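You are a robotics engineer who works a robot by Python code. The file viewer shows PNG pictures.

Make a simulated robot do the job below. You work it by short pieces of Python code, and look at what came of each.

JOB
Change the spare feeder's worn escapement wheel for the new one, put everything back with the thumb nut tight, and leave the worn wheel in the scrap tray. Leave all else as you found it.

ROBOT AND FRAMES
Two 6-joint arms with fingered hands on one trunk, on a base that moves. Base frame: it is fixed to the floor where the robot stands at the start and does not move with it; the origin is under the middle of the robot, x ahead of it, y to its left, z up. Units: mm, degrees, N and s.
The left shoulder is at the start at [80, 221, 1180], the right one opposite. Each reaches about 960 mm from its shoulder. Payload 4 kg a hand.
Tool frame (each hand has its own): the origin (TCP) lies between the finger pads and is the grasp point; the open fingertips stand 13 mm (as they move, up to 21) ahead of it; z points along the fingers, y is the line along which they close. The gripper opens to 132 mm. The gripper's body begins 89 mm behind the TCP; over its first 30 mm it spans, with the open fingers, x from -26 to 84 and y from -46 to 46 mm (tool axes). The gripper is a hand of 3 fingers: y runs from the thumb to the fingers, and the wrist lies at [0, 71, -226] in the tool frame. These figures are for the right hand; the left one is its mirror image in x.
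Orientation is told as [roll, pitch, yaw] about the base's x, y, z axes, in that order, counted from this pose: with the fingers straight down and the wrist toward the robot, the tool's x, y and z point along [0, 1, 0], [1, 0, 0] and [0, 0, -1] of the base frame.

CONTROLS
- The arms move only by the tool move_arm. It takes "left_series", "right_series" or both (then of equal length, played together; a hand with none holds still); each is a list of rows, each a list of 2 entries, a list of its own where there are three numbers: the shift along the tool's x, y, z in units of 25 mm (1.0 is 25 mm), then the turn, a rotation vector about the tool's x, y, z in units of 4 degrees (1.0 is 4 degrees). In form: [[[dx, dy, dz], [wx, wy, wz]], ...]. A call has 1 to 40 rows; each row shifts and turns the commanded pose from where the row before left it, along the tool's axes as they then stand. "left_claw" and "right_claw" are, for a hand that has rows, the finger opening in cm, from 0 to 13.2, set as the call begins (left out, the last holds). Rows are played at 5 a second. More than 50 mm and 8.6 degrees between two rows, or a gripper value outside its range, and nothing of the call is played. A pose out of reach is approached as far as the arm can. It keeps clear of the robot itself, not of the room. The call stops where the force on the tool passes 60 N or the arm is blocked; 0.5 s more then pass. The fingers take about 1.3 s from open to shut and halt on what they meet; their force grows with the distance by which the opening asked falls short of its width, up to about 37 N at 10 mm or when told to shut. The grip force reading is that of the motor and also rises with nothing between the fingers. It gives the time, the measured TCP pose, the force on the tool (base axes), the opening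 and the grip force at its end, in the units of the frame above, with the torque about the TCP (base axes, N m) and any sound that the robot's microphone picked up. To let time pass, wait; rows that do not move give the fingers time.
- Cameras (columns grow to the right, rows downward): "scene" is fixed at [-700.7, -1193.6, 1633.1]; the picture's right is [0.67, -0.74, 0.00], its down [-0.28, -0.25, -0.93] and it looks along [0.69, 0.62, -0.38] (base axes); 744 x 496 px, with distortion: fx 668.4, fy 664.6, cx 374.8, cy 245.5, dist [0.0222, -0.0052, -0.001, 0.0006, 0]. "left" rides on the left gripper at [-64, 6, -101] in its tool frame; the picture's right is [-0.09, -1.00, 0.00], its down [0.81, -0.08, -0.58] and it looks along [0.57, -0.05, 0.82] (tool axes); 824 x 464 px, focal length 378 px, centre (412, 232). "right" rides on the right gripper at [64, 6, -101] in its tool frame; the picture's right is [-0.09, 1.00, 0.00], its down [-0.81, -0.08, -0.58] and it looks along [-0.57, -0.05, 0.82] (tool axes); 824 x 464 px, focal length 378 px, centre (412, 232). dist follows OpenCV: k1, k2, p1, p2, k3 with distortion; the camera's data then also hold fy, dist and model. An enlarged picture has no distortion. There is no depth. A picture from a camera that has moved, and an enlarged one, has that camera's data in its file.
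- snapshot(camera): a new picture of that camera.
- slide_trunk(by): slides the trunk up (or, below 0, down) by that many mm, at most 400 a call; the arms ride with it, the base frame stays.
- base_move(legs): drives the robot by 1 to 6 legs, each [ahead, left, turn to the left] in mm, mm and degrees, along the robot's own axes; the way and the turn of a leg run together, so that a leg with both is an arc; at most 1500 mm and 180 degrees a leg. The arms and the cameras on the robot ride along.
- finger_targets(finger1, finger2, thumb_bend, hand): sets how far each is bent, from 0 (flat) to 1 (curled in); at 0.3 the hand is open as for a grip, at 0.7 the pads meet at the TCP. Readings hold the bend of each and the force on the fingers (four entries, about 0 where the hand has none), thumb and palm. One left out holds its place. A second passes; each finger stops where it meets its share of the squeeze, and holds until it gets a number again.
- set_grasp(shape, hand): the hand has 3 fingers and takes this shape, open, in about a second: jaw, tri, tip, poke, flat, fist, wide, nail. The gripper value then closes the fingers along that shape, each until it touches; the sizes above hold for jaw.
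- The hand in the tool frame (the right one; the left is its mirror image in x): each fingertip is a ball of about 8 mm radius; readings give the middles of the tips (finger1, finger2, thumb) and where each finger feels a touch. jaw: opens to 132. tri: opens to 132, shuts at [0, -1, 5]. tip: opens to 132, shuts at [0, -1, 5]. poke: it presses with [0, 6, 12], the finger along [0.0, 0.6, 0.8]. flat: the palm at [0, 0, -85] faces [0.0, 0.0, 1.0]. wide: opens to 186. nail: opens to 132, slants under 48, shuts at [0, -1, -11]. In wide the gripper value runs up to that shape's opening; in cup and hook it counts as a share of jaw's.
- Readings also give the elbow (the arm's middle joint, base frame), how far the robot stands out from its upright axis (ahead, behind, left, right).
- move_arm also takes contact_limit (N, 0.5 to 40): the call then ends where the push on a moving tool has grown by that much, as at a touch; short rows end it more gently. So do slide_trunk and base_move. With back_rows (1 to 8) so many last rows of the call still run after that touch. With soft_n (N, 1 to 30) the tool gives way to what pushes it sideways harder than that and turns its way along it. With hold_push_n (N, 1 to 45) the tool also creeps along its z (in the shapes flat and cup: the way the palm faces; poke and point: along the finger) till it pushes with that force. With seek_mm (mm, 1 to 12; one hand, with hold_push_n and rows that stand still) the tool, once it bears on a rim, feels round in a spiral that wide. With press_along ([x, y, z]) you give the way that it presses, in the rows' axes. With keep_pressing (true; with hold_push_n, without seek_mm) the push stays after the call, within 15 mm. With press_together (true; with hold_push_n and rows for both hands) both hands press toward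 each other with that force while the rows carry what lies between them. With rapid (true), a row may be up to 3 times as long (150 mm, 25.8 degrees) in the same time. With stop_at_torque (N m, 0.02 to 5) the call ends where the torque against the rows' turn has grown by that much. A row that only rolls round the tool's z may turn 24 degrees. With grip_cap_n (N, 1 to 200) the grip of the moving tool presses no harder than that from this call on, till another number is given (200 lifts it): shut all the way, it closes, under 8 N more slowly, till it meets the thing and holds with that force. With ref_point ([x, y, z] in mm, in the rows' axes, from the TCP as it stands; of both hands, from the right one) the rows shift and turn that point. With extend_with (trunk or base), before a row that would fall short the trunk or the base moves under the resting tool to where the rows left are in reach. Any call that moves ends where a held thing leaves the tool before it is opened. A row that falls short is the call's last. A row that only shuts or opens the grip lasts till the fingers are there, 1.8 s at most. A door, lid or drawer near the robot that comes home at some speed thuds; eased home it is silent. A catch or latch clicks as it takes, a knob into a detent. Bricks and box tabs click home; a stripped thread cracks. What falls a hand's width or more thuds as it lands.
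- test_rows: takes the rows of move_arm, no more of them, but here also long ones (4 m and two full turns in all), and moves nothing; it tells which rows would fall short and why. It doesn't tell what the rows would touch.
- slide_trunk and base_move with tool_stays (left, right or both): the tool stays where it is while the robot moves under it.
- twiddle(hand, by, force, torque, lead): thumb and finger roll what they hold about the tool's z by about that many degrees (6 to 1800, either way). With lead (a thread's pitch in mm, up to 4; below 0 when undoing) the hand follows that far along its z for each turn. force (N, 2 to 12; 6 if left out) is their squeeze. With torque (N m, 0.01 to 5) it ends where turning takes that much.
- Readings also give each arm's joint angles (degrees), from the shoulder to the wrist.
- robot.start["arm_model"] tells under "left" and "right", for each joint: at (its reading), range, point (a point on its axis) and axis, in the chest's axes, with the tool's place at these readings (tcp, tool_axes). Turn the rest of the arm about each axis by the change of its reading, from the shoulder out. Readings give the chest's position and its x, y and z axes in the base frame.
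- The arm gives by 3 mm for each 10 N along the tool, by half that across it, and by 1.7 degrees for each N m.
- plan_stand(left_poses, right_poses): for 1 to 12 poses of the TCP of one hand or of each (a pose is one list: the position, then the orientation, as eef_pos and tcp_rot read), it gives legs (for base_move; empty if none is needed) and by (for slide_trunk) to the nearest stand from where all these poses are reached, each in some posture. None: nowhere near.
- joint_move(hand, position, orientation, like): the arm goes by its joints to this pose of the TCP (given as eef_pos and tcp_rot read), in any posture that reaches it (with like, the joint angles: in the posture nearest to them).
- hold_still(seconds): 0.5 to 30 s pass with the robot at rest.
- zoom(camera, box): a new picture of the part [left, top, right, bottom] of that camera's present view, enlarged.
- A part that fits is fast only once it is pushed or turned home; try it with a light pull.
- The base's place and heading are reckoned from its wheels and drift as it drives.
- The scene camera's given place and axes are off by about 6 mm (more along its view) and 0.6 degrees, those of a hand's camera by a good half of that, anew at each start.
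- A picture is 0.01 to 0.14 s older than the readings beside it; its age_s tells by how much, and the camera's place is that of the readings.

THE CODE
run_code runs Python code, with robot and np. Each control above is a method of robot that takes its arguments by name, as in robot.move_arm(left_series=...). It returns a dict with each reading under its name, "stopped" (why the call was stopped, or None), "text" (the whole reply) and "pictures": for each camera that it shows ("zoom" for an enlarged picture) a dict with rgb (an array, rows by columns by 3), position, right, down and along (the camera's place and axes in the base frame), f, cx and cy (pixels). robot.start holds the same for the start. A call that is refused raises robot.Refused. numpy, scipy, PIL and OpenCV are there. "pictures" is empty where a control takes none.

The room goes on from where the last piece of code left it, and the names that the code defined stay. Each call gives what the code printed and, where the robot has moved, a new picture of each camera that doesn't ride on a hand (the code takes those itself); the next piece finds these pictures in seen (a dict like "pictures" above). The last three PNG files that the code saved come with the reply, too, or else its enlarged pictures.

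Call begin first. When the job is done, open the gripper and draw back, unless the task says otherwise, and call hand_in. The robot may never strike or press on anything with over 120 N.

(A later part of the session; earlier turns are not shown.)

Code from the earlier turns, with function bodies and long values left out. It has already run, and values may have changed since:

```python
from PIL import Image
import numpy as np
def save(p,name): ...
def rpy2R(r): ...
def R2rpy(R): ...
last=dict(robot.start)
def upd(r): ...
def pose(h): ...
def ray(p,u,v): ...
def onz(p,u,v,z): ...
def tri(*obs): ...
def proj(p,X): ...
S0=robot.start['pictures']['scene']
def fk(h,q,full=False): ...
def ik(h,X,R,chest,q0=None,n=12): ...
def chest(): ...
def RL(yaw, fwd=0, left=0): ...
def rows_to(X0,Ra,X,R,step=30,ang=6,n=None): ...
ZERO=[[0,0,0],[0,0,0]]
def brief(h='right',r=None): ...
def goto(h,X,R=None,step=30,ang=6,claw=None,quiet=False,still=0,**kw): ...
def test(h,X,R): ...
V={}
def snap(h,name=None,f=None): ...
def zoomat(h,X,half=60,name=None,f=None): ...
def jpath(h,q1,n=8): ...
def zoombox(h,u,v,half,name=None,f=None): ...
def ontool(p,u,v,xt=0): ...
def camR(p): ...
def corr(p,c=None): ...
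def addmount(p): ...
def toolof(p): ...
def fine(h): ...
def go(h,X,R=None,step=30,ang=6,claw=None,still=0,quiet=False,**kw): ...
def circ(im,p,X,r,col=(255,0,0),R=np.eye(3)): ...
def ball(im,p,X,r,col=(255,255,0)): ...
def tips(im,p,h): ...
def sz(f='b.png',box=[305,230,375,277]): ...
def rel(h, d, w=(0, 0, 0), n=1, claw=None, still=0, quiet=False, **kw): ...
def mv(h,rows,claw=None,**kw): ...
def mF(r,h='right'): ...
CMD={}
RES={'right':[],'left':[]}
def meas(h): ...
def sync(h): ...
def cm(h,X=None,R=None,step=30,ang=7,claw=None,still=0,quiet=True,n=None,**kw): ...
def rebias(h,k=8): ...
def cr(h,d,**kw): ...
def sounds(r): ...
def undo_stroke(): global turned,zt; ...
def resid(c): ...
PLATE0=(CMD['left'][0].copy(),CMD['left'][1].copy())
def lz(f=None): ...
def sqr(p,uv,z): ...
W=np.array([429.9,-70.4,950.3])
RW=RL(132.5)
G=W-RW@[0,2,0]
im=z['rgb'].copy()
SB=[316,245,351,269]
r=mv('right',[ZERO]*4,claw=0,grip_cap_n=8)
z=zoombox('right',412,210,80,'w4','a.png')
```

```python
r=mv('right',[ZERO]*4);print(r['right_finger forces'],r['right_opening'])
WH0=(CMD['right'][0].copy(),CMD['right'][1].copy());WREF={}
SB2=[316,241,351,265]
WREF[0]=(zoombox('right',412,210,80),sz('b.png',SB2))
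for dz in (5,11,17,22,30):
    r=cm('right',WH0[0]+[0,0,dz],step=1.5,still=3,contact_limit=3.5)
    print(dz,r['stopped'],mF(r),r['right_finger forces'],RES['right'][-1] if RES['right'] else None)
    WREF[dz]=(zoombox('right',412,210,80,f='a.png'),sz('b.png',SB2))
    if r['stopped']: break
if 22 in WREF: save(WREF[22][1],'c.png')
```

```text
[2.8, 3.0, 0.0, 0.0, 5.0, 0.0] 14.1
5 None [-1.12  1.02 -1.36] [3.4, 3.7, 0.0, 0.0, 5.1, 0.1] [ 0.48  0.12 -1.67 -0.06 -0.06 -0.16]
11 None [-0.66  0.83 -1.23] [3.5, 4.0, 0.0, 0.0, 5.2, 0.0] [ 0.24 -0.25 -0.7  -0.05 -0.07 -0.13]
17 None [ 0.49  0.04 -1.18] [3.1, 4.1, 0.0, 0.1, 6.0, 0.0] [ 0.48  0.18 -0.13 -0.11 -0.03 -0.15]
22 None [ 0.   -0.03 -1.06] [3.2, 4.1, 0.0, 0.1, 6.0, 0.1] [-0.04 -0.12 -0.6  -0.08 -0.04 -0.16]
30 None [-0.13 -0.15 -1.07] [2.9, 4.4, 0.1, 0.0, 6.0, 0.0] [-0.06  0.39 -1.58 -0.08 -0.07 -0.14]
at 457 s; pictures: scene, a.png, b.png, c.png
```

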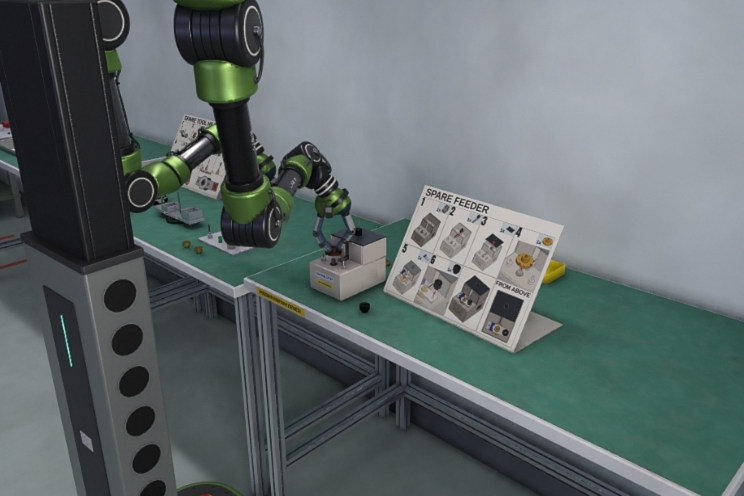

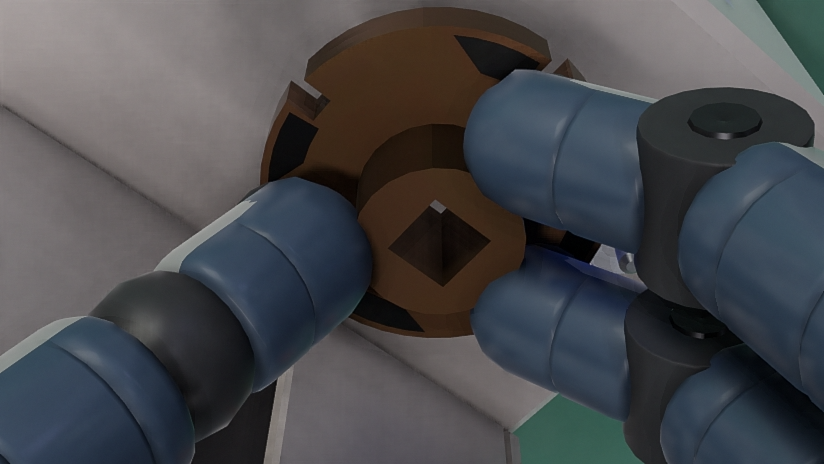

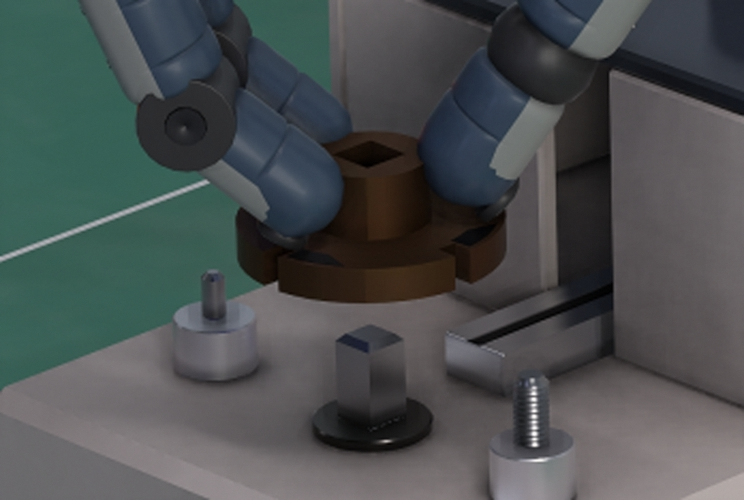

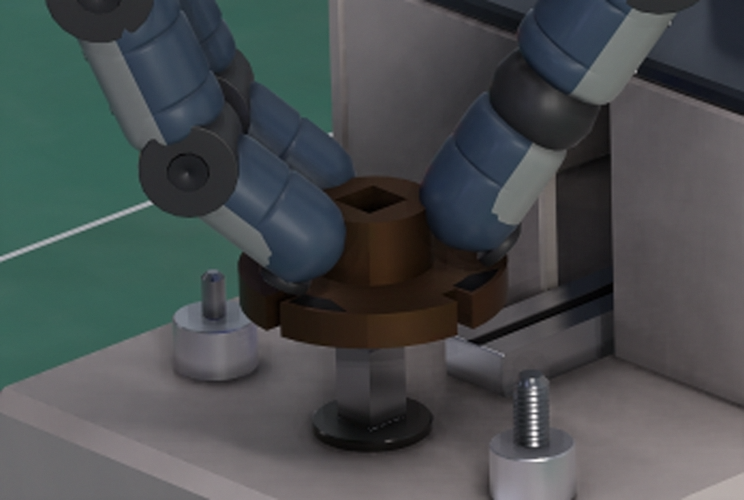

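```python
cm('right',[420,-75,1020],step=10)
cm('right',[400,-290,1020],step=15)
cm('right',[400,-290,885],step=15,still=2,quiet=False)
r=cm('right',[400,-290,860],step=1,contact_limit=2.5,quiet=False)
r=upd(robot.hold_still(seconds=0.6));print(mF(r),meas('right')[0])
sz('a.png',[350,290,410,330]);zoombox('right',412,210,80,'ww','b.png');
```

```text
t 460.5 right pos [409.7, -189.2, 1019.2] rot [0.0, 0.1, 132.4] F [-0.1, 0.3, -0.9] T [-0.02, -0.02, -0.03] open 13.7 grip 7.8 q [-14.6, -3.6, 0.0, 113.4, -34.7, -88.5, -123.7] stopped stopped in row 10 (left hand): the held thing left the tool; the commanded pose is now the measured one
    ["right joints allow a turn about the tool's z of: [40.0, -40.0]", 'stopped in row 10 (left hand): the held thing left the tool; the commanded pose is now the measured one']
t 464.6 right pos [401.2, -287.5, 884.9] rot [0.0, 0.1, 132.4] F [-1.1, -0.2, -1.7] T [-0.01, -0.02, 0.0] open 13.6 grip 8.0 q [2.1, -7.3, 0.0, 94.5, -31.7, -60.7, -125.4] stopped None
    ["right joints allow a turn about the tool's z of: [90.0, -30.0]"]
    res [ 1.62  1.75 -0.45  0.02 -0.03  0.  ] meanF [-0.04, -0.06, -1.37] ff [3.0, 4.3, 0.0, 0.0, 5.8, 0.0]
t 468.7 right pos [400.4, -288.8, 870.7] rot [0.0, 0.1, 132.4] F [0.2, 0.3, 0.1] T [0.0, 0.03, -0.01] open 13.7 grip 8.2 q [2.1, -7.0, 0.0, 91.9, -32.5, -58.7, -123.9] stopped stopped in row 18 (right hand): the force on the tool changed by as much as was asked; the commanded pose now lies on the row's line, as far along as the tool got
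    ["right joints allow a turn about the tool's z of: [100.0, -30.0]", "stopped in row 18 (right hand): the force on the tool changed by as much as was asked; the commanded pose now lies on the row's line, as far along as the tool got"]
[0.1  0.08 0.17] [ 399.54 -288.26  870.41]
at 469 s; pictures: scene, a.png, b.png
```

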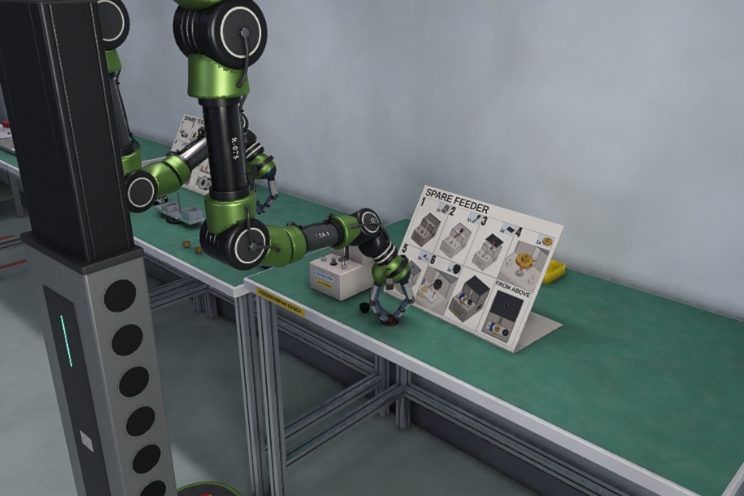

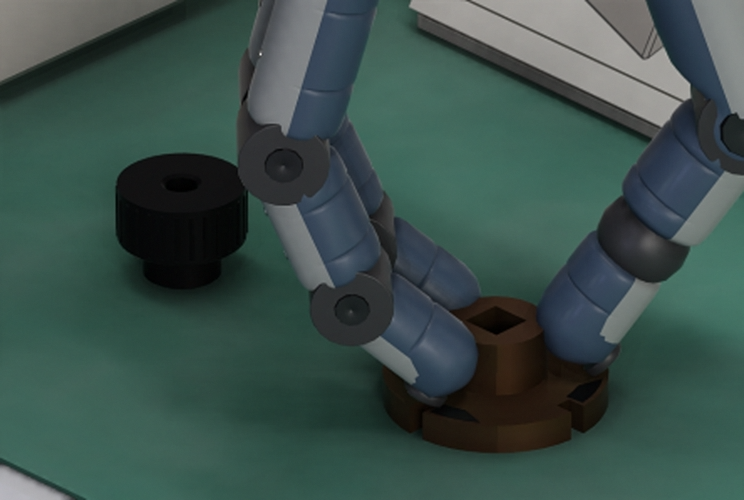

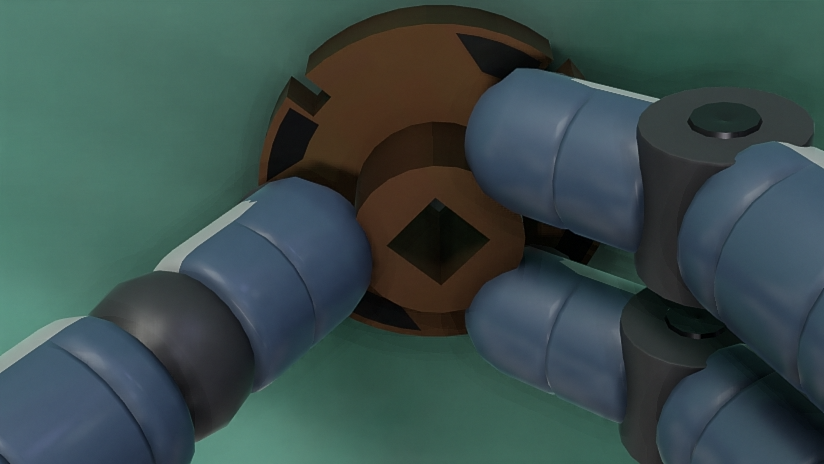

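```python
WORN=(CMD['right'][0].copy(),CMD['right'][1].copy())
print({k:last[k] for k in last if k.startswith('left')})
mv('right',[ZERO]*3,claw=2.0);mv('right',[ZERO]*2,claw=3.0)
cr('right',[0,0,30],step=6)
cm('right',[400,-290,1040],step=25)
snap('left','ld0','a.png')
sz('b.png',[160,170,340,310]);
```

```text
{'left_eef_pos': [420.5, 191.4, 1027.7], 'left_tcp_rot': [0.2, 0.0, 119.9], 'left_ft_force': [0.1, -0.4, -0.8], 'left_torque': [0.01, -0.02, 0.0], 'left_opening': 0.0, 'left_finger_force': 8.3, 'left_shape': 'jaw', 'left_bend': [0.71, 0.71, 0.7], 'left_finger forces': [0.0, 0.1, 0.1, 0.1, 0.1, 0.0], 'left_fingertips': [[-11.4, 5.5, 3.7], [12.0, 4.6, 4.4], [0.1, -1.3, 2.3]], 'left_joint angles': [5.6, -1.4, 0.0, 112.5, 36.1, -91.6, 121.9], 'left_elbow': [53.7, 222.6, 1165.8], "left joints allow a turn about the tool's z of": [40.0, -50.0], 'left hand out of reach, approached as far as the arm can': 'row 6 (row 6: the arm is stretched; short by 25.0 mm and 1.0 degrees)', 'left_mean force': [-0.37, 0.2, -0.3], 'left_touch': [[-11.8, 47.6, 4.5], [11.4, 48.3, 5.3], [-0.9, -47.2, 6.0]]}
at 475 s; pictures: scene, a.png, b.png
```

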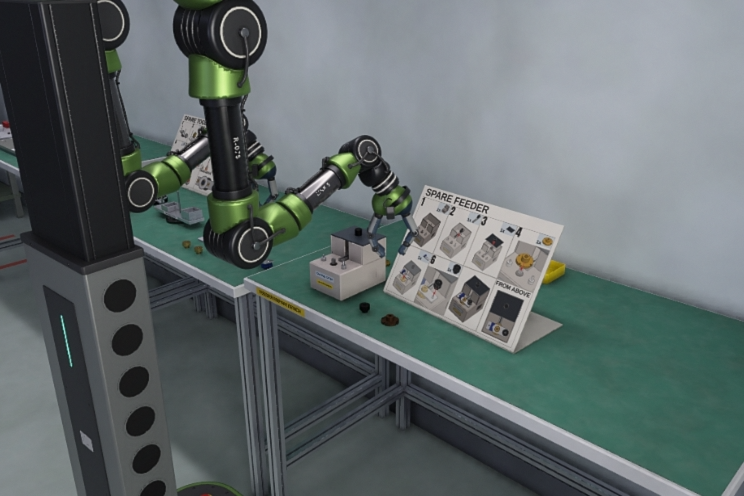

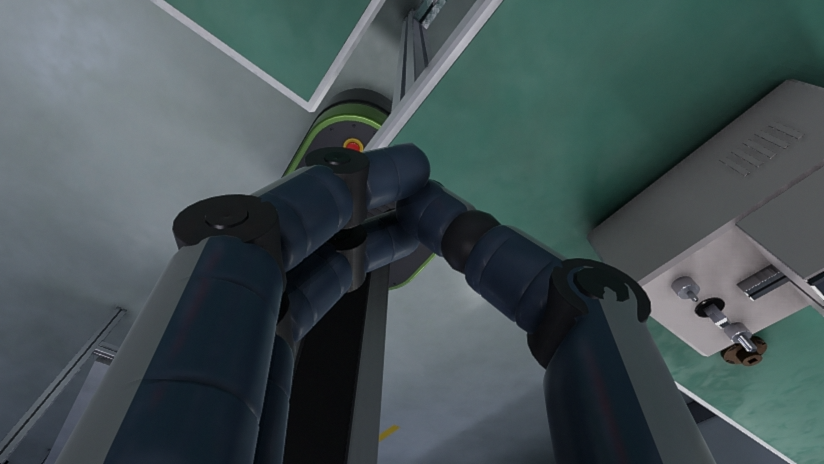

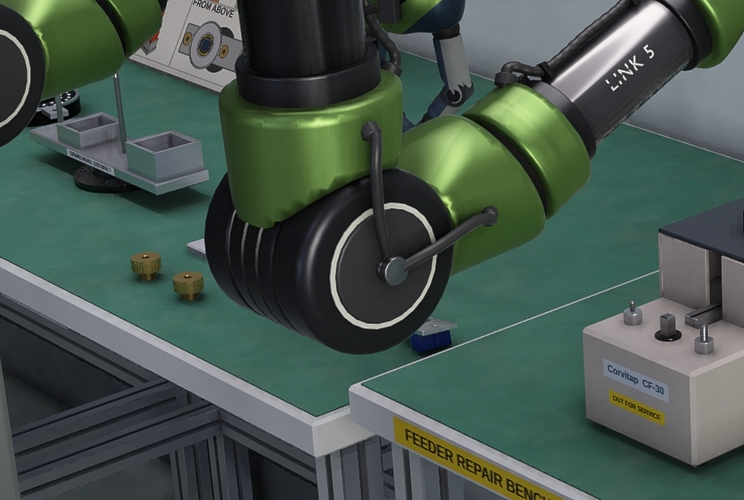

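```python
mv('left',[ZERO]*2,claw=13.2)
print(onz(S0,265,265,850),onz(S0,265,265,820))
cm('left',[430,230,1080],RL(135,0,-10),step=15,quiet=False,still=2)
snap('left','ld1','a.png')
cm('right',[400,-380,1080],RL(125),step=25)
sz('b.png',[225,240,315,300]);
```

```text
[397.9  217.49 850.  ] [439.99 271.55 820.  ]
t 477.4 left pos [431.3, 231.3, 1078.4] rot [7.4, 7.2, 135.4] F [-0.5, -0.3, -0.9] T [-0.01, -0.01, 0.0] open 131.8 grip 0.0 q [16.1, 1.7, 0.0, 115.8, 43.4, -93.8, 134.3] stopped None
    ["left joints allow a turn about the tool's z of: [40.0, -40.0]"]
    res [ 0.89  1.07 -1.82 -0.23  0.12 -0.07] meanF [0.0, 0.12, 0.25] ff [0.1, 0.0, 0.0, 0.0, 0.1, 0.1]
at 479 s; pictures: scene, a.png, b.png
```

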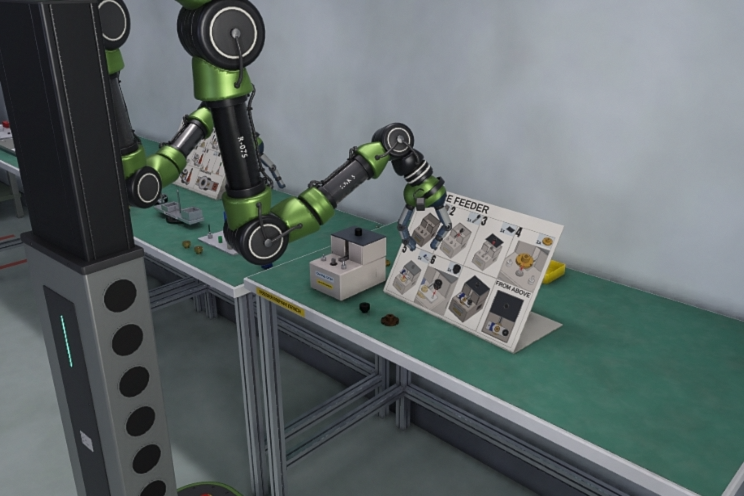

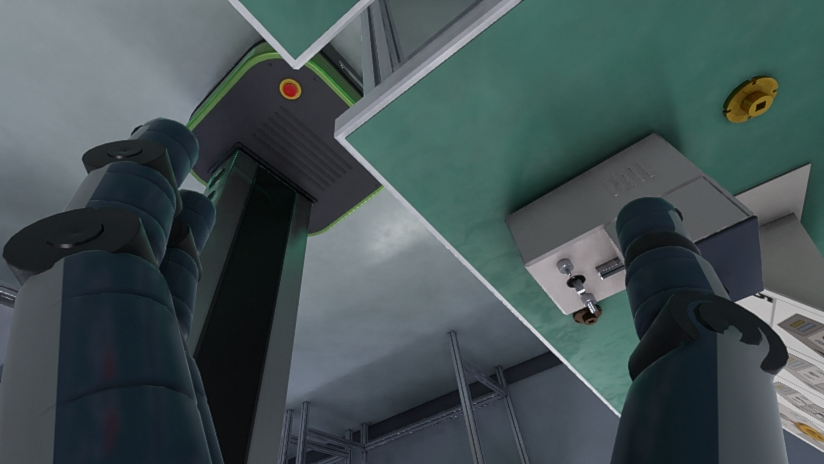

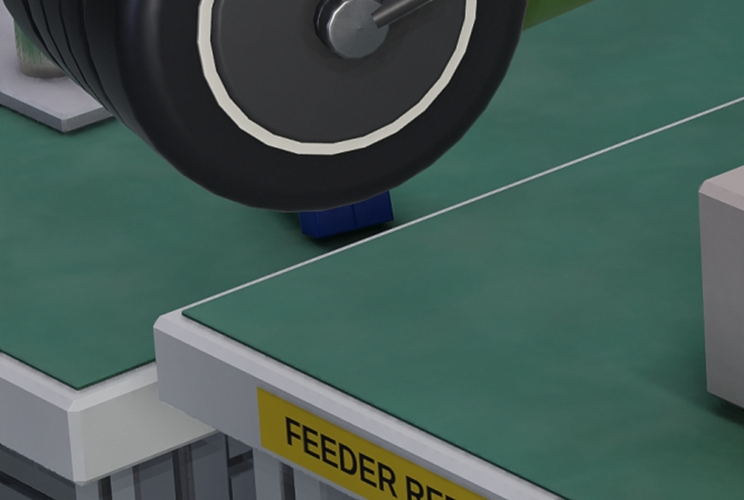

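```python
cm('left',[450,300,1080],RL(135,10,15),step=15,quiet=False,still=2)
snap('left','ld2','a.png')
cm('right',[400,-200,1100],RL(150,0,0),step=25)
sz('b.png',[190,190,310,300]);
```

```text
t 480.3 left pos [449.0, 300.3, 1078.0] rot [-17.3, -3.1, 136.7] F [0.2, 0.2, 0.0] T [0.01, 0.02, -0.01] open 131.8 grip 0.0 q [12.4, -1.7, 0.0, 120.6, 21.7, -84.6, 122.5] stopped None
    ["left joints allow a turn about the tool's z of: [40.0, -40.0]"]
    res [-0.86  0.01 -2.09 -0.37  0.18 -0.05] meanF [0.47, 0.71, -0.03] ff [0.1, 0.0, 0.1, 0.0, 0.0, 0.0]
at 482 s; pictures: scene, a.png, b.png
```

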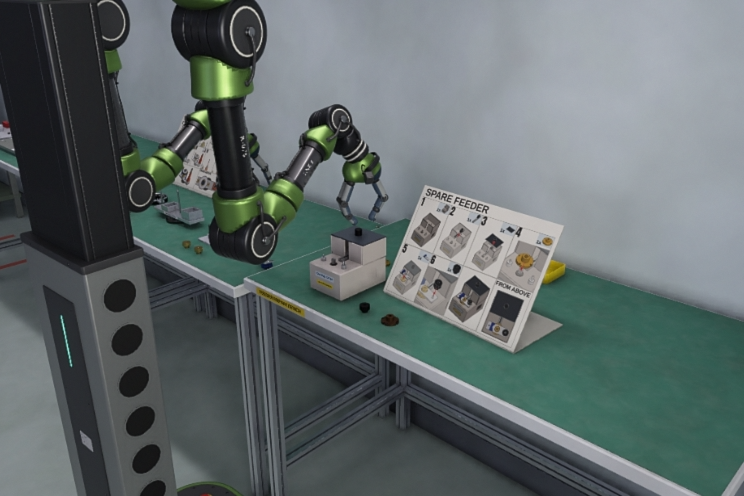

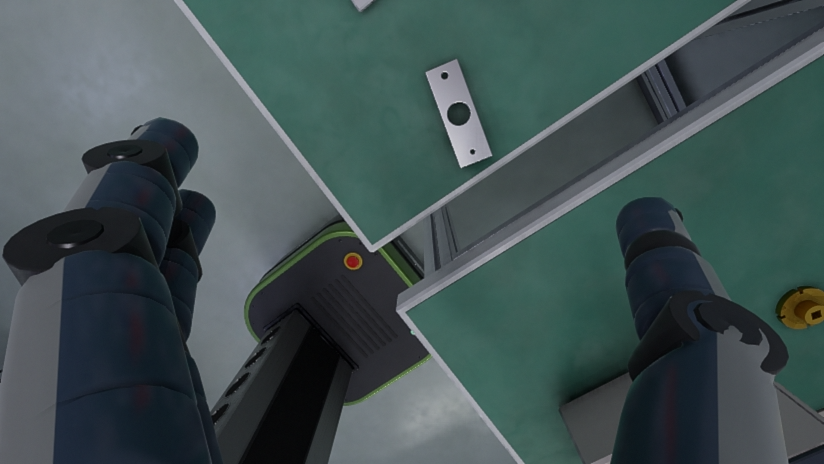

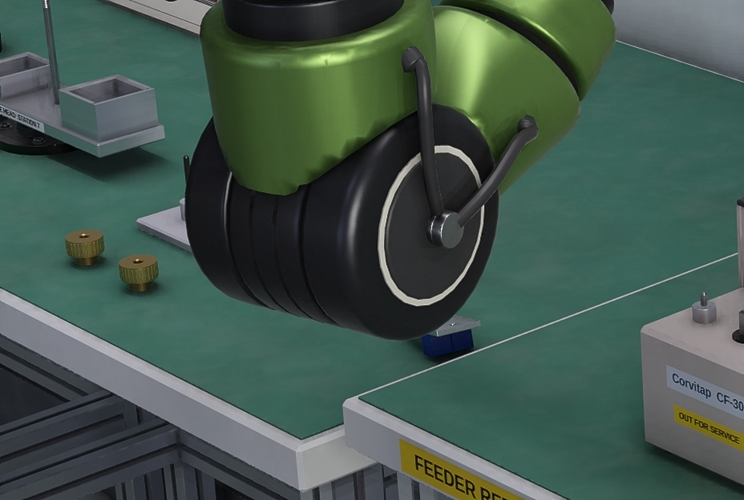

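```python
zoombox('left',459,113,70,'pd1','a.png')
cm('left',[450,400,1080],RL(150,10,5),step=15,still=2)
snap('left','ld3','b.png')
zoomat('left',np.array([435,295,830.]),70,'pd2','c.png')
print('new wheel square',sqr(V['l1w'],[(409,241),(448,263),(427,295),(388,275)],868))
print(sqr(V['l2w'],[(403,122),(455,158),(429,207),(377,172)],868))
for dz in (0,-60,-120):
  for yaw in (115,140,165,180):
    s=ik('right',np.array([651,-41,870.]),RL(yaw),chest()+[0,0,dz],q0=[-20,50,0,30,-40,-60,-110],n=1);print(dz,yaw,[x.round(0).tolist() for x in s])
```

```text
new wheel square (array([651.01, -49.87, 868.  ]), np.float64(-12.428585643303855), array([8.53, 8.22, 8.39, 8.51]))
(array([651.84, -47.76, 868.  ]), np.float64(-11.716135417728), array([8.32, 8.21, 8.36, 8.23]))
0 115 []
0 140 []
0 165 []
0 180 []
-60 115 []
-60 140 []
-60 165 [[-20.0, 40.0, 0.0, 34.0, -31.0, -45.0, -129.0]]
-60 180 [[-18.0, 38.0, 0.0, 39.0, -18.0, -40.0, -152.0]]
-120 115 [[-22.0, 57.0, 0.0, 12.0, -42.0, -72.0, -78.0]]
-120 140 [[-21.0, 42.0, 0.0, 42.0, -38.0, -67.0, -109.0]]
-120 165 [[-20.0, 36.0, 0.0, 53.0, -26.0, -57.0, -137.0]]
-120 180 [[-18.0, 34.0, 0.0, 56.0, -14.0, -52.0, -157.0]]
at 485 s; pictures: scene, a.png, b.png, c.png
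```

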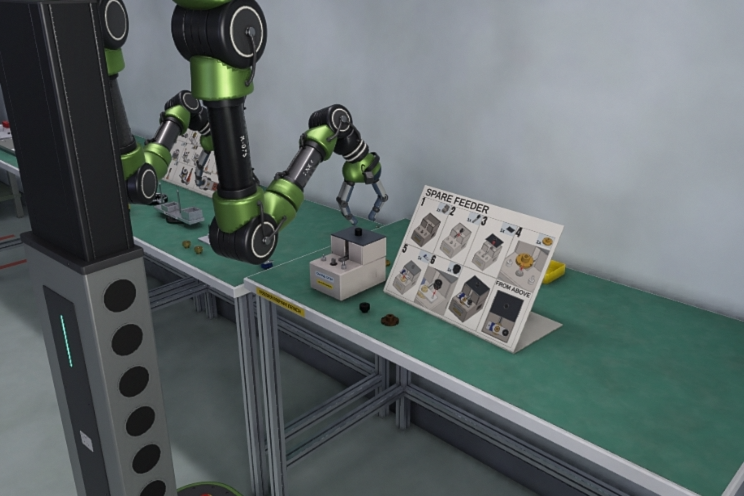

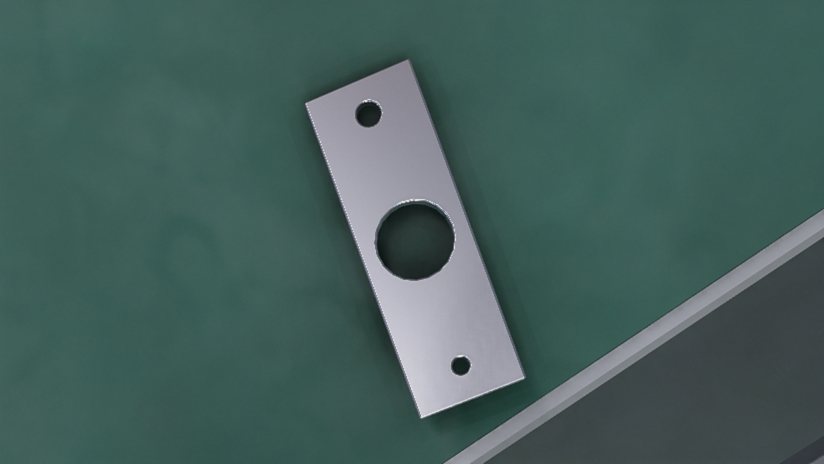

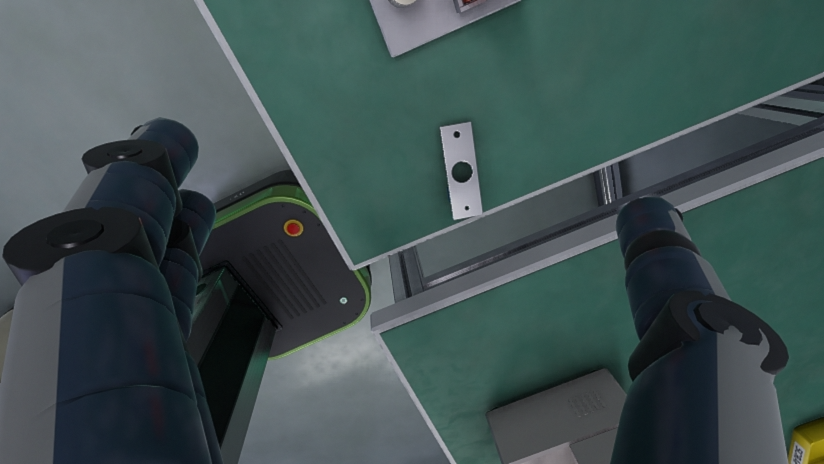

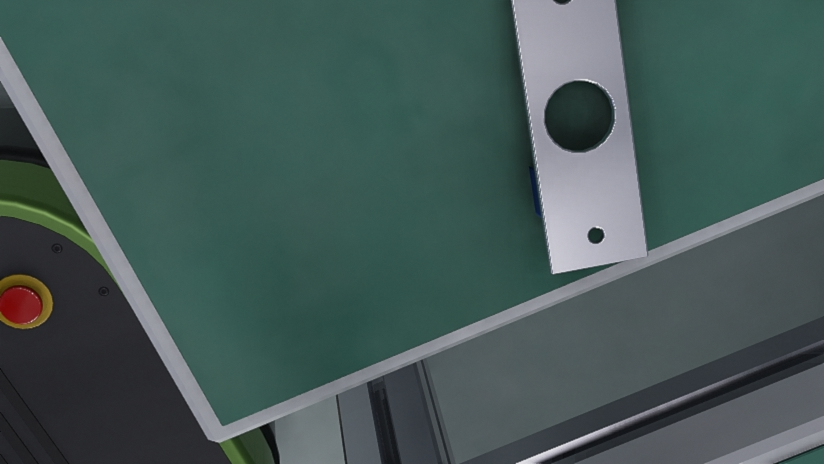

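```python
cm('left',[390,200,1130],RL(150,8,0),step=20,quiet=False)
cm('right',[450,-120,1170],RL(165,10,0),step=20,quiet=False)
r=upd(robot.slide_trunk(by=-110));print(r['chest position'],r['stopped'])
sync('left');sync('right');print(CMD['left'][0],CMD['right'][0])
cm('right',[560,-60,1070],RL(178,3,0),step=20,quiet=False)
cm('right',[648,-55,1040],RL(182),step=15,quiet=False,still=2)
snap('right','nw0','a.png');zoomat('right',np.array([651,-48,868.]),50,'nw1','b.png');
```

```text
t 488.0 left pos [390.1, 201.7, 1127.8] rot [-3.9, 6.9, 149.5] F [-0.1, -0.5, 0.5] T [-0.01, 0.0, 0.0] open 131.8 grip 0.0 q [4.0, -8.9, 0.0, 136.4, 21.7, -84.9, 151.1] stopped None
    ["left joints allow a turn about the tool's z of: [50.0, -20.0]"]
    res [ 0.15  1.95 -2.13 -0.05  0.02 -0.24] meanF None ff [0.0, 0.0, 0.0, 0.0, 0.1, 0.0]
t 489.8 right pos [450.0, -120.9, 1170.2] rot [-2.9, 9.5, 164.7] F [-0.4, -0.3, -0.9] T [0.02, -0.03, 0.02] open 31.0 grip 0.1 q [-20.6, 4.9, 0.0, 129.2, -24.4, -89.6, -153.3] stopped None
    ["right joints allow a turn about the tool's z of: [50.0, -20.0]"]
    res [ 0.33 -0.74  0.42  0.29  0.06 -0.1 ] meanF None ff [0.0, 0.0, 0.0, 0.0, 0.0, 0.0]
[-54.6, 0.4, 1431.6] None
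[ 391.01  200.69 1019.11] [ 450.34 -119.73 1061.05]
t 493.7 right pos [559.4, -59.9, 1070.7] rot [0.0, 3.0, 177.8] F [-0.2, 0.5, 0.5] T [-0.04, -0.01, 0.02] open 31.0 grip 0.0 q [-20.2, 24.8, 0.0, 104.2, -15.0, -88.1, -162.9] stopped None
    ["right joints allow a turn about the tool's z of: [60.0, -10.0]"]
    res [-0.65 -0.34  0.98 -0.09 -0.03 -0.2 ] meanF None ff [0.0, 0.0, 0.0, 0.0, 0.1, 0.1]
t 495.9 right pos [646.1, -55.2, 1040.0] rot [0.2, 0.0, -178.3] F [-0.5, -0.7, 0.7] T [0.0, -0.04, -0.02] open 31.0 grip 0.1 q [-16.9, 36.2, 0.0, 79.8, -10.0, -77.0, -166.4] stopped None
    ["right joints allow a turn about the tool's z of: [100.0, 0.0]"]
    res [-1.59  0.05 -0.84 -0.21  0.   -0.27] meanF [0.38, 0.03, 0.24] ff [0.0, 0.1, 0.1, 0.1, 0.0, 0.0]
at 496 s; pictures: scene, a.png, b.png
```

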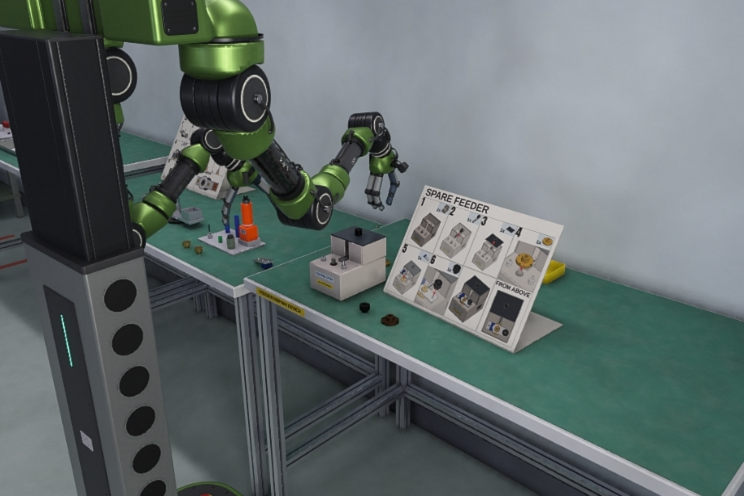

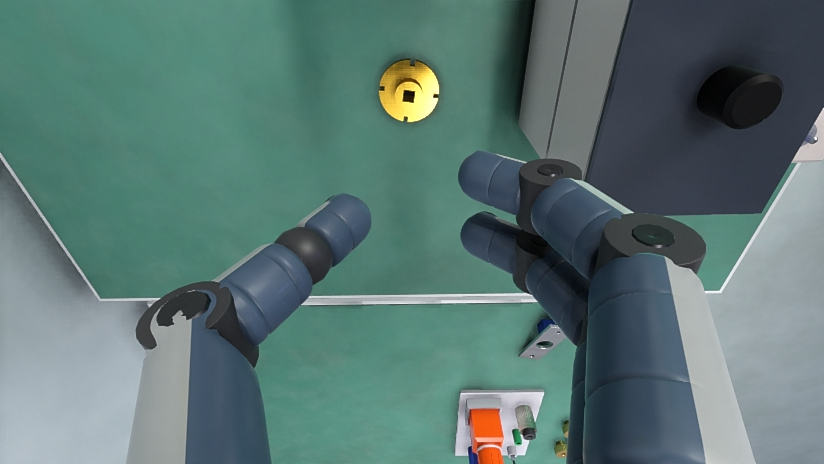

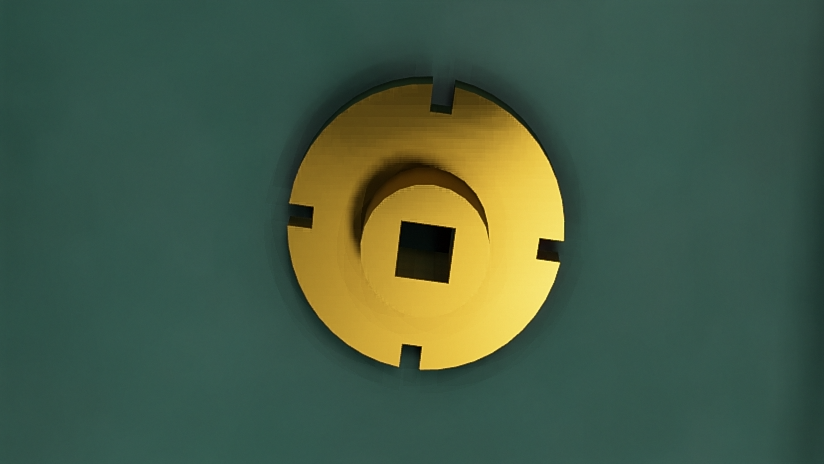

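```python
c,a,l=sqr(V['nw1'],[(401,221),(455.5,228),(449,283),(395,276)],869.3);print(c,a,l)
print('lid back edge',onz(corr(V['nw0']),630,0,983),onz(corr(V['nw0']),590,160,983))
RP=RL(182);G=c-RP@[0,2,0]
cm('right',[G[0],G[1],960],RP,step=10,contact_limit=5,still=1)
cm('right',[G[0],G[1],900],RP,step=8,contact_limit=5,still=2,claw=2.6,quiet=False)
z=zoombox('right',412,170,80,'nw2');im=z['rgb'].copy();tips(im,z,'right');circ(im,corr(z),c,9.7);Image.fromarray(im).save('a.png')
sz('b.png',[310,170,430,300]);
```

```text
[651.69 -47.62 869.3 ] -10.624428593820438 [8.17 8.12 8.24 8.1 ]
lid back edge [ 568.79 -106.11  983.  ] [570.38 -45.6  983.  ]
t 503.1 right pos [653.7, -49.3, 900.1] rot [0.2, 0.0, -178.3] F [0.2, 0.3, 0.4] T [0.0, 0.0, 0.01] open 26.1 grip 0.0 q [-17.4, 33.8, 0.0, 60.1, -12.2, -55.4, -161.2] stopped None
    ["right joints allow a turn about the tool's z of: [70.0, 0.0]"]
    res [-0.7  -1.67 -0.57 -0.19 -0.01 -0.28] meanF [0.07, -0.1, 0.04] ff [0.0, 0.0, 0.1, 0.0, 0.0, 0.1]
at 503 s; pictures: scene, a.png, b.png
```

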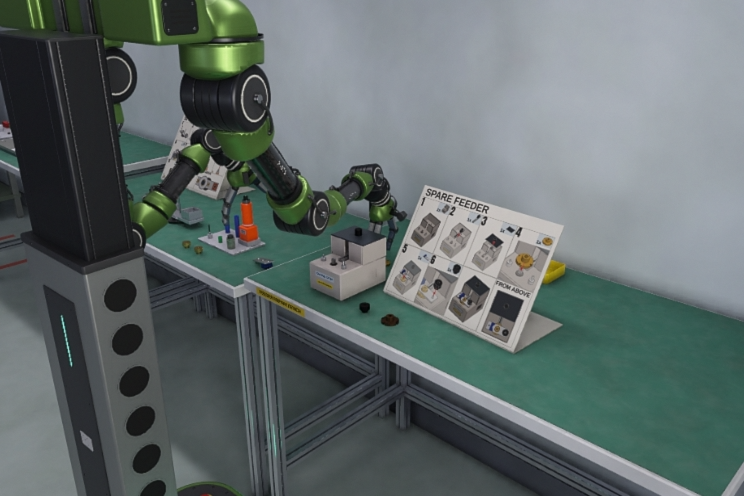

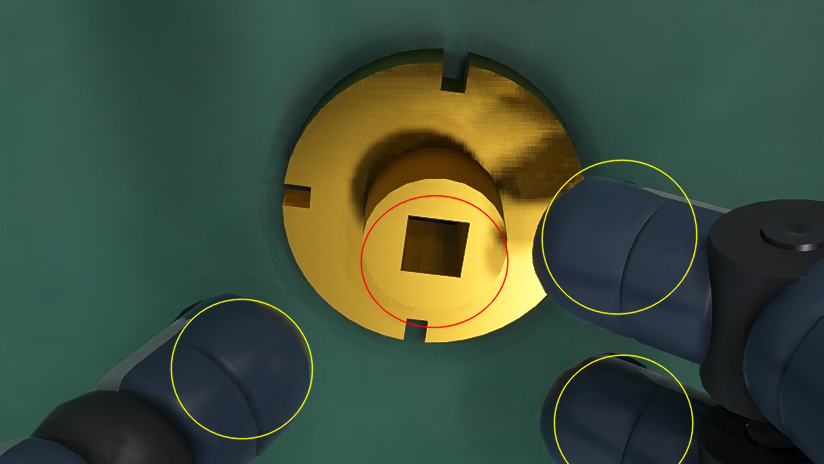

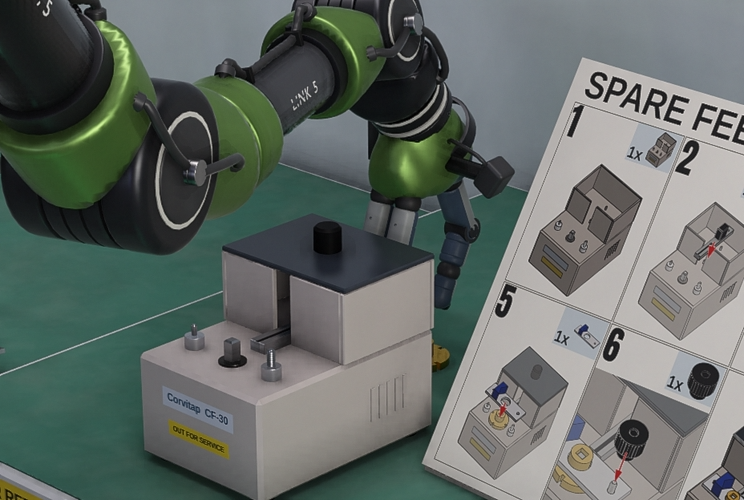

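```python
def intool(p,u,v,zt_):
    X,R=toolof(p);o,d=ray(corr(p),u,v);o=R.T@(o-X);d=R.T@d
    return o+d*(zt_-o[2])/d[2]
def sq_tool(p,uv,size=8.14):
    # square lying across the tool's z: centre in the tool frame (depth from its size) and its angle
    X,R=toolof(p);o=R.T@(corr(p)['position']-X)
    P=np.array([intool(p,u,v,0) for u,v in uv]);e=np.roll(P,-1,0)-P;k=size/np.linalg.norm(e,axis=1).mean()
    a=np.degrees(np.angle(np.sum(np.exp(4j*np.arctan2(e[:,1],e[:,0])))))/4
    return o+(P.mean(0)-o)*k,a
print('ref grip',sq_tool(V['w4'],[(437,203),(492,242),(445,289),(390,250)]),intool(V['w4'],441,245,1.2))
print('now',sq_tool(V['nw2'],[(408,215),(470,222),(462,277),(401,270)]),intool(V['nw2'],435,246,899.6-869.3))
print(rebias('right',3))
d=intool(V['nw2'],435,246,899.6-869.3)-intool(V['w4'],441,245,1.2);d[2]=0
X=CMD['right'][0]+RP@d;print(X)
cm('right',[X[0],X[1],877],RP,step=4,contact_limit=3,still=2,claw=2.4)
zoombox('right',412,210,80,'nw3','a.png')
r=cm('right',[X[0],X[1],868],RP,step=0.7,contact_limit=2,still=2,quiet=False)
print(last['right_finger forces'])
zoombox('right',412,210,80,'nw4','b.png');
```

```text
ref grip (array([-0.75,  1.04,  3.66]), np.float64(-44.99194655866824)) [1.02 1.14 1.2 ]
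now (array([ 0.32,  0.88, 30.53]), np.float64(12.103450491888774)) [ 0.5   0.85 30.3 ]
[-0.91 -0.61 -0.36 -0.21 -0.   -0.28]
[653.05 -47.63 899.64]
t 508.1 right pos [653.8, -49.1, 870.2] rot [0.3, -0.2, -177.7] F [-0.3, 1.0, 0.7] T [0.02, 0.01, -0.03] open 24.3 grip 0.0 q [-17.2, 34.7, 0.0, 53.8, -12.7, -50.1, -160.5] stopped stopped in row 14 (right hand): the force on the tool changed by as much as was asked; the commanded pose now lies on the row's line, as far along as the tool got
    ["right joints allow a turn about the tool's z of: [60.0, 0.0]", "stopped in row 14 (right hand): the force on the tool changed by as much as was asked; the commanded pose now lies on the row's line, as far along as the tool got"]
[0.3, 0.1, 0.0, 0.0, 0.1, 0.0]
at 508 s; pictures: scene, a.png, b.png
```

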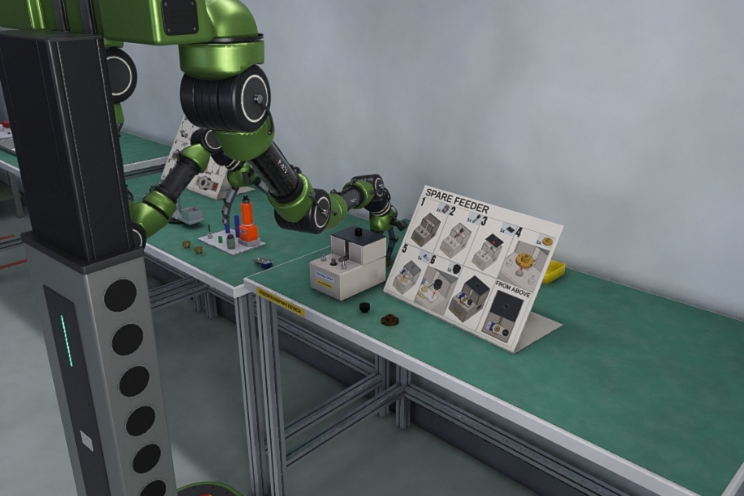

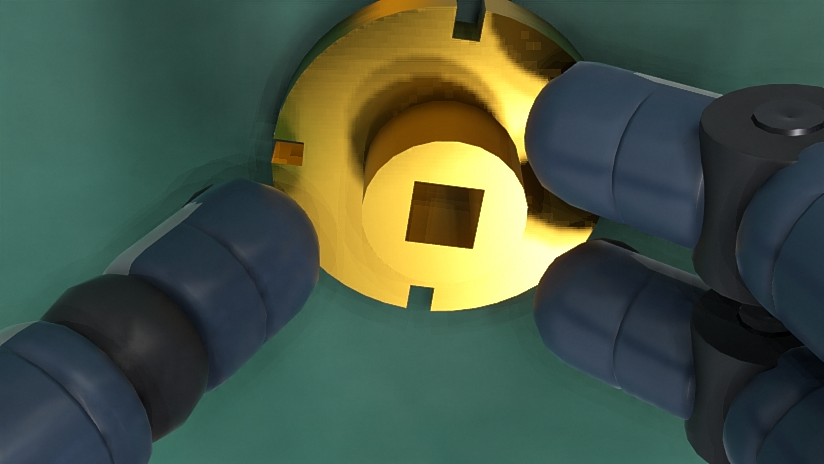

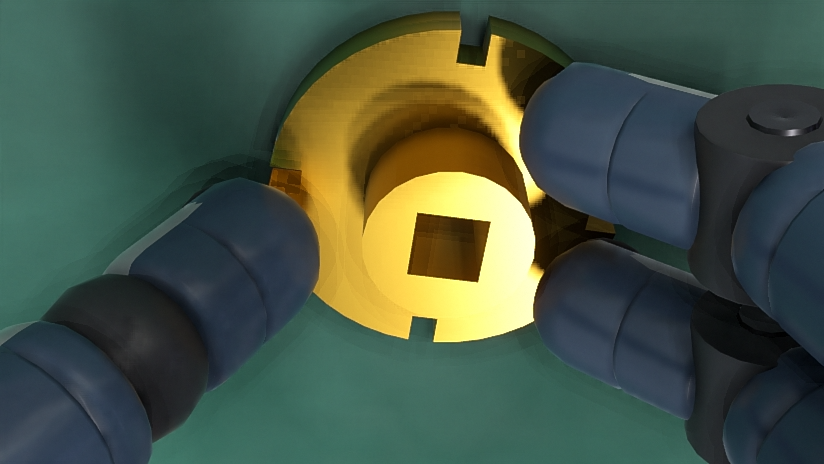

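```python
cr('right',RP@[0,0.8,-0.5],still=1)
r=mv('right',[ZERO]*8,claw=0,grip_cap_n=11);print(r['right_touch'],r['right_fingertips'],r['right_finger forces'],mF(r))
zoombox('right',412,210,80,'nw5','a.png')
cr('right',[0,0,20],step=4,still=2,quiet=False)
zoombox('right',412,210,80,'nw6','b.png');
```

```text
[[7.7, 7.4, 5.0], [-6.1, 7.7, 5.3], [0.8, -8.4, 2.4]] [[11.3, 13.0, 4.9], [-12.4, 12.6, 5.2], [0.6, -16.1, 2.9]] [2.8, 3.7, 0.1, 0.0, 5.9, 0.0] [-0.12  0.19  0.25]
t 512.5 right pos [652.5, -48.7, 891.1] rot [0.3, -0.2, -177.7] F [-0.7, 0.4, -1.6] T [0.02, -0.01, 0.0] open 13.5 grip 10.6 q [-17.3, 33.9, 0.0, 58.4, -12.0, -53.9, -161.5] stopped None
    ["right joints allow a turn about the tool's z of: [60.0, 0.0]"]
    res [-0.2   0.23  0.44  0.03 -0.07  0.03] meanF [-0.02, 0.39, -0.66] ff [4.0, 4.8, 0.1, 0.0, 8.3, 0.0]
at 513 s; pictures: scene, a.png, b.png
```

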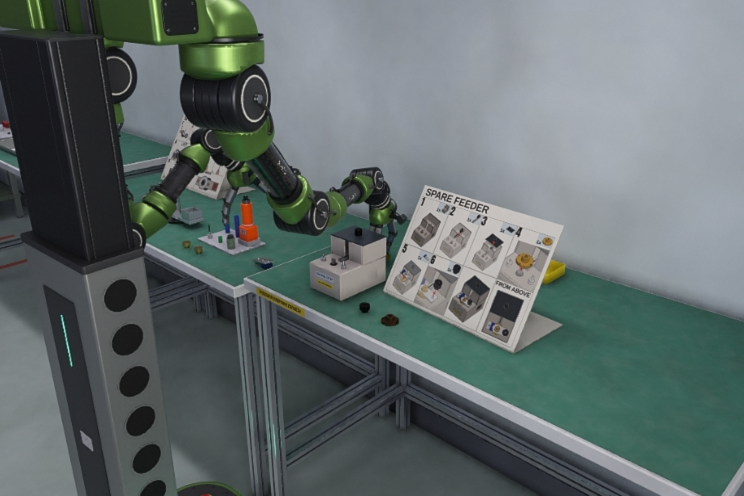

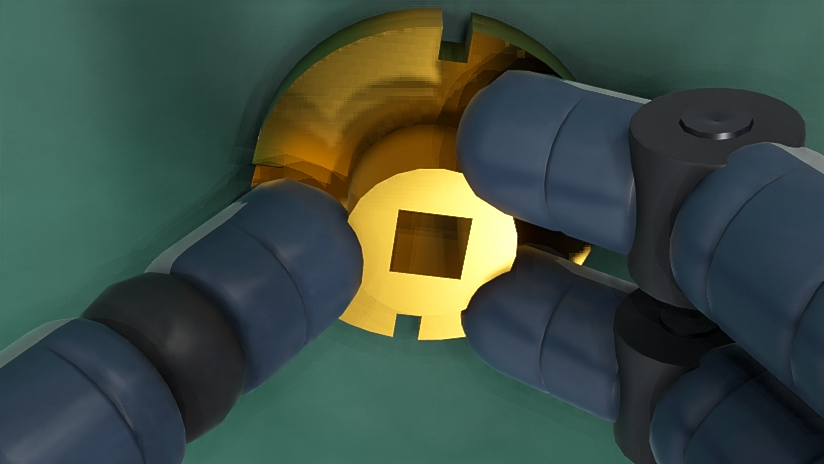

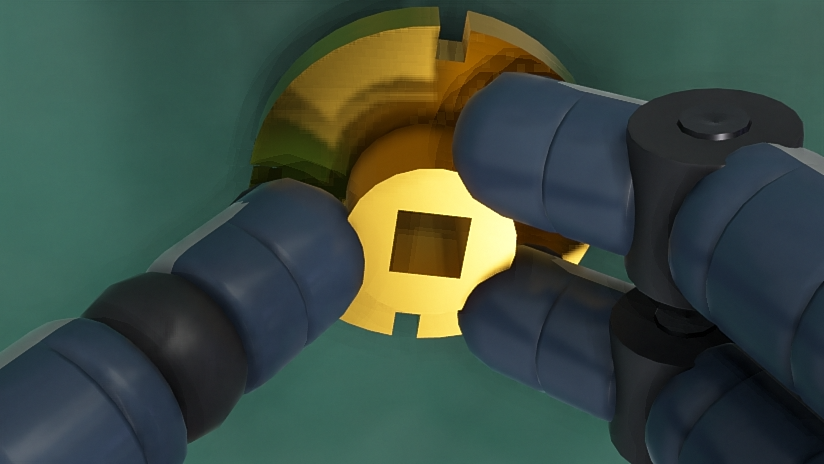

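```python
def cs(h,*a,**k):
    r=cm(h,*a,**k)
    if r['stopped'] or 'out of reach' in r['text']: raise RuntimeError('stopped')
    return r
def trunk(by):
    z0=chest()[2];r=upd(robot.slide_trunk(by=by));print('chest',r['chest position'],r['stopped'])
    for h in CMD: CMD[h]=(CMD[h][0]+[0,0,by],CMD[h][1]);RES[h]=[]
    if r['stopped']: raise RuntimeError('stopped')
cs('right',CMD['right'][0]+[0,0,15],step=8)
trunk(140)
cs('right',[560,-55,1045],RL(165),step=20)
cs('right',[430,-71,1035],RL(135),step=20)
XL=np.array([430,125,1000.]);RLo=RL(160,0,-35)
print(ik('left',XL,RLo,chest(),q0=last['left_joint angles'],n=1),last['left_joint angles'])
print(ik('right',np.array([430,-71,985.]),RL(100),chest(),q0=last['right_joint angles'],n=1))
print(RES['right'])
zoombox('right',412,210,80,'nw7','a.png');
```

```text
chest [-53.6, -1.3, 1570.5] None
[array([  8.95,  -5.53,   0.  ,  97.82,  53.52, -61.37, 150.31])] [4.0, -8.8, 0.0, 136.4, 21.7, -85.0, 151.2]
[array([ -29.08,   10.83,    0.  ,   85.43,  -39.41, -107.08,  -79.28])]
[array([-0.03,  1.3 ,  0.96,  0.  , -0.35,  0.04]), array([ 0.53,  0.56,  0.58, -0.06, -0.03,  0.07])]
at 519 s; pictures: scene, a.png
```

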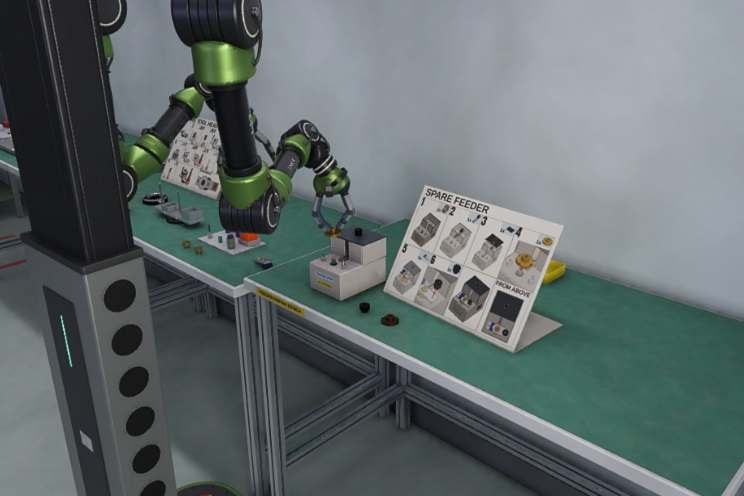

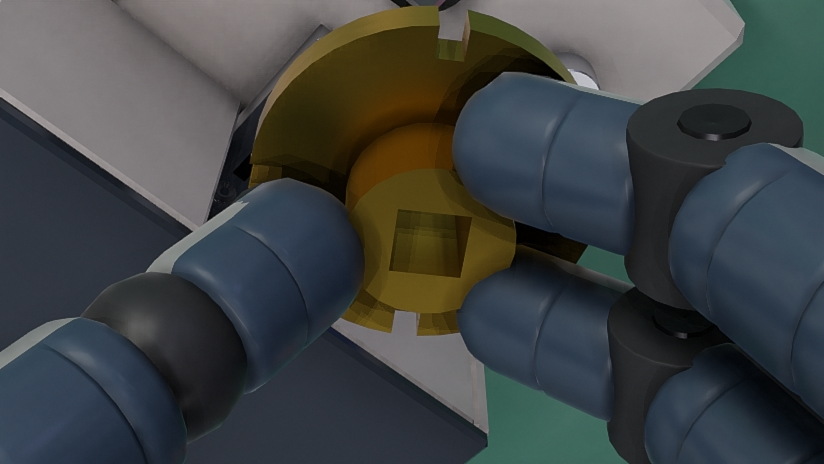

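```python
c_t,a_t=sq_tool(V['nw7'],[(397.5,209.5),(471.5,217.5),(460.5,278),(389,271)]);print(c_t,a_t,intool(V['nw7'],429.5,244,1.2))
# reference: worn wheel at yaw 132.4 had square angle -45 in the tool frame
psi=132.4+(a_t+45)-90;print('psi',psi)
RQ=RL(psi)
WC=WH0[0]+WH0[1]@intool(V['w4'],441,245,1.2);print('ref hub',WC)
Xq=np.r_[WC[:2],0]-RQ@intool(V['nw7'],429.5,244,1.2);print(Xq)
cs('left',XL,RLo,step=25)
cs('right',[Xq[0],Xq[1],990],RQ,step=10,ang=6)
cs('right',[Xq[0],Xq[1],973.5],RQ,step=4,still=2,contact_limit=3,quiet=False)
zoomat('left',np.array([430,-70,952.]),40,'o1','a.png')
s1=sz('b.png',SB2)
zoombox('right',412,210,80,'nw8','c.png');
```

```text
[ 0.18 -0.18  2.82] 12.403000263896532 [ 1.29 -0.11  1.2 ]
psi 99.80300026389654
ref hub [429.72 -71.74 951.8 ]
[430.97 -71.41   1.2 ]
t 525.0 right pos [431.5, -71.5, 974.2] rot [-0.1, -0.3, 99.6] F [0.1, -0.6, -1.4] T [0.01, -0.02, -0.01] open 13.4 grip 11.1 q [-29.3, 10.9, 0.0, 83.9, -39.0, -105.9, -77.7] stopped None
    ["right joints allow a turn about the tool's z of: [10.0, -90.0]"]
    res [-0.2  -0.29  0.91  0.25 -0.07 -0.25] meanF [0.04, 0.16, -1.09] ff [4.3, 5.0, 0.0, 0.0, 8.2, 0.0]
at 525 s; pictures: scene, a.png, b.png, c.png
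```

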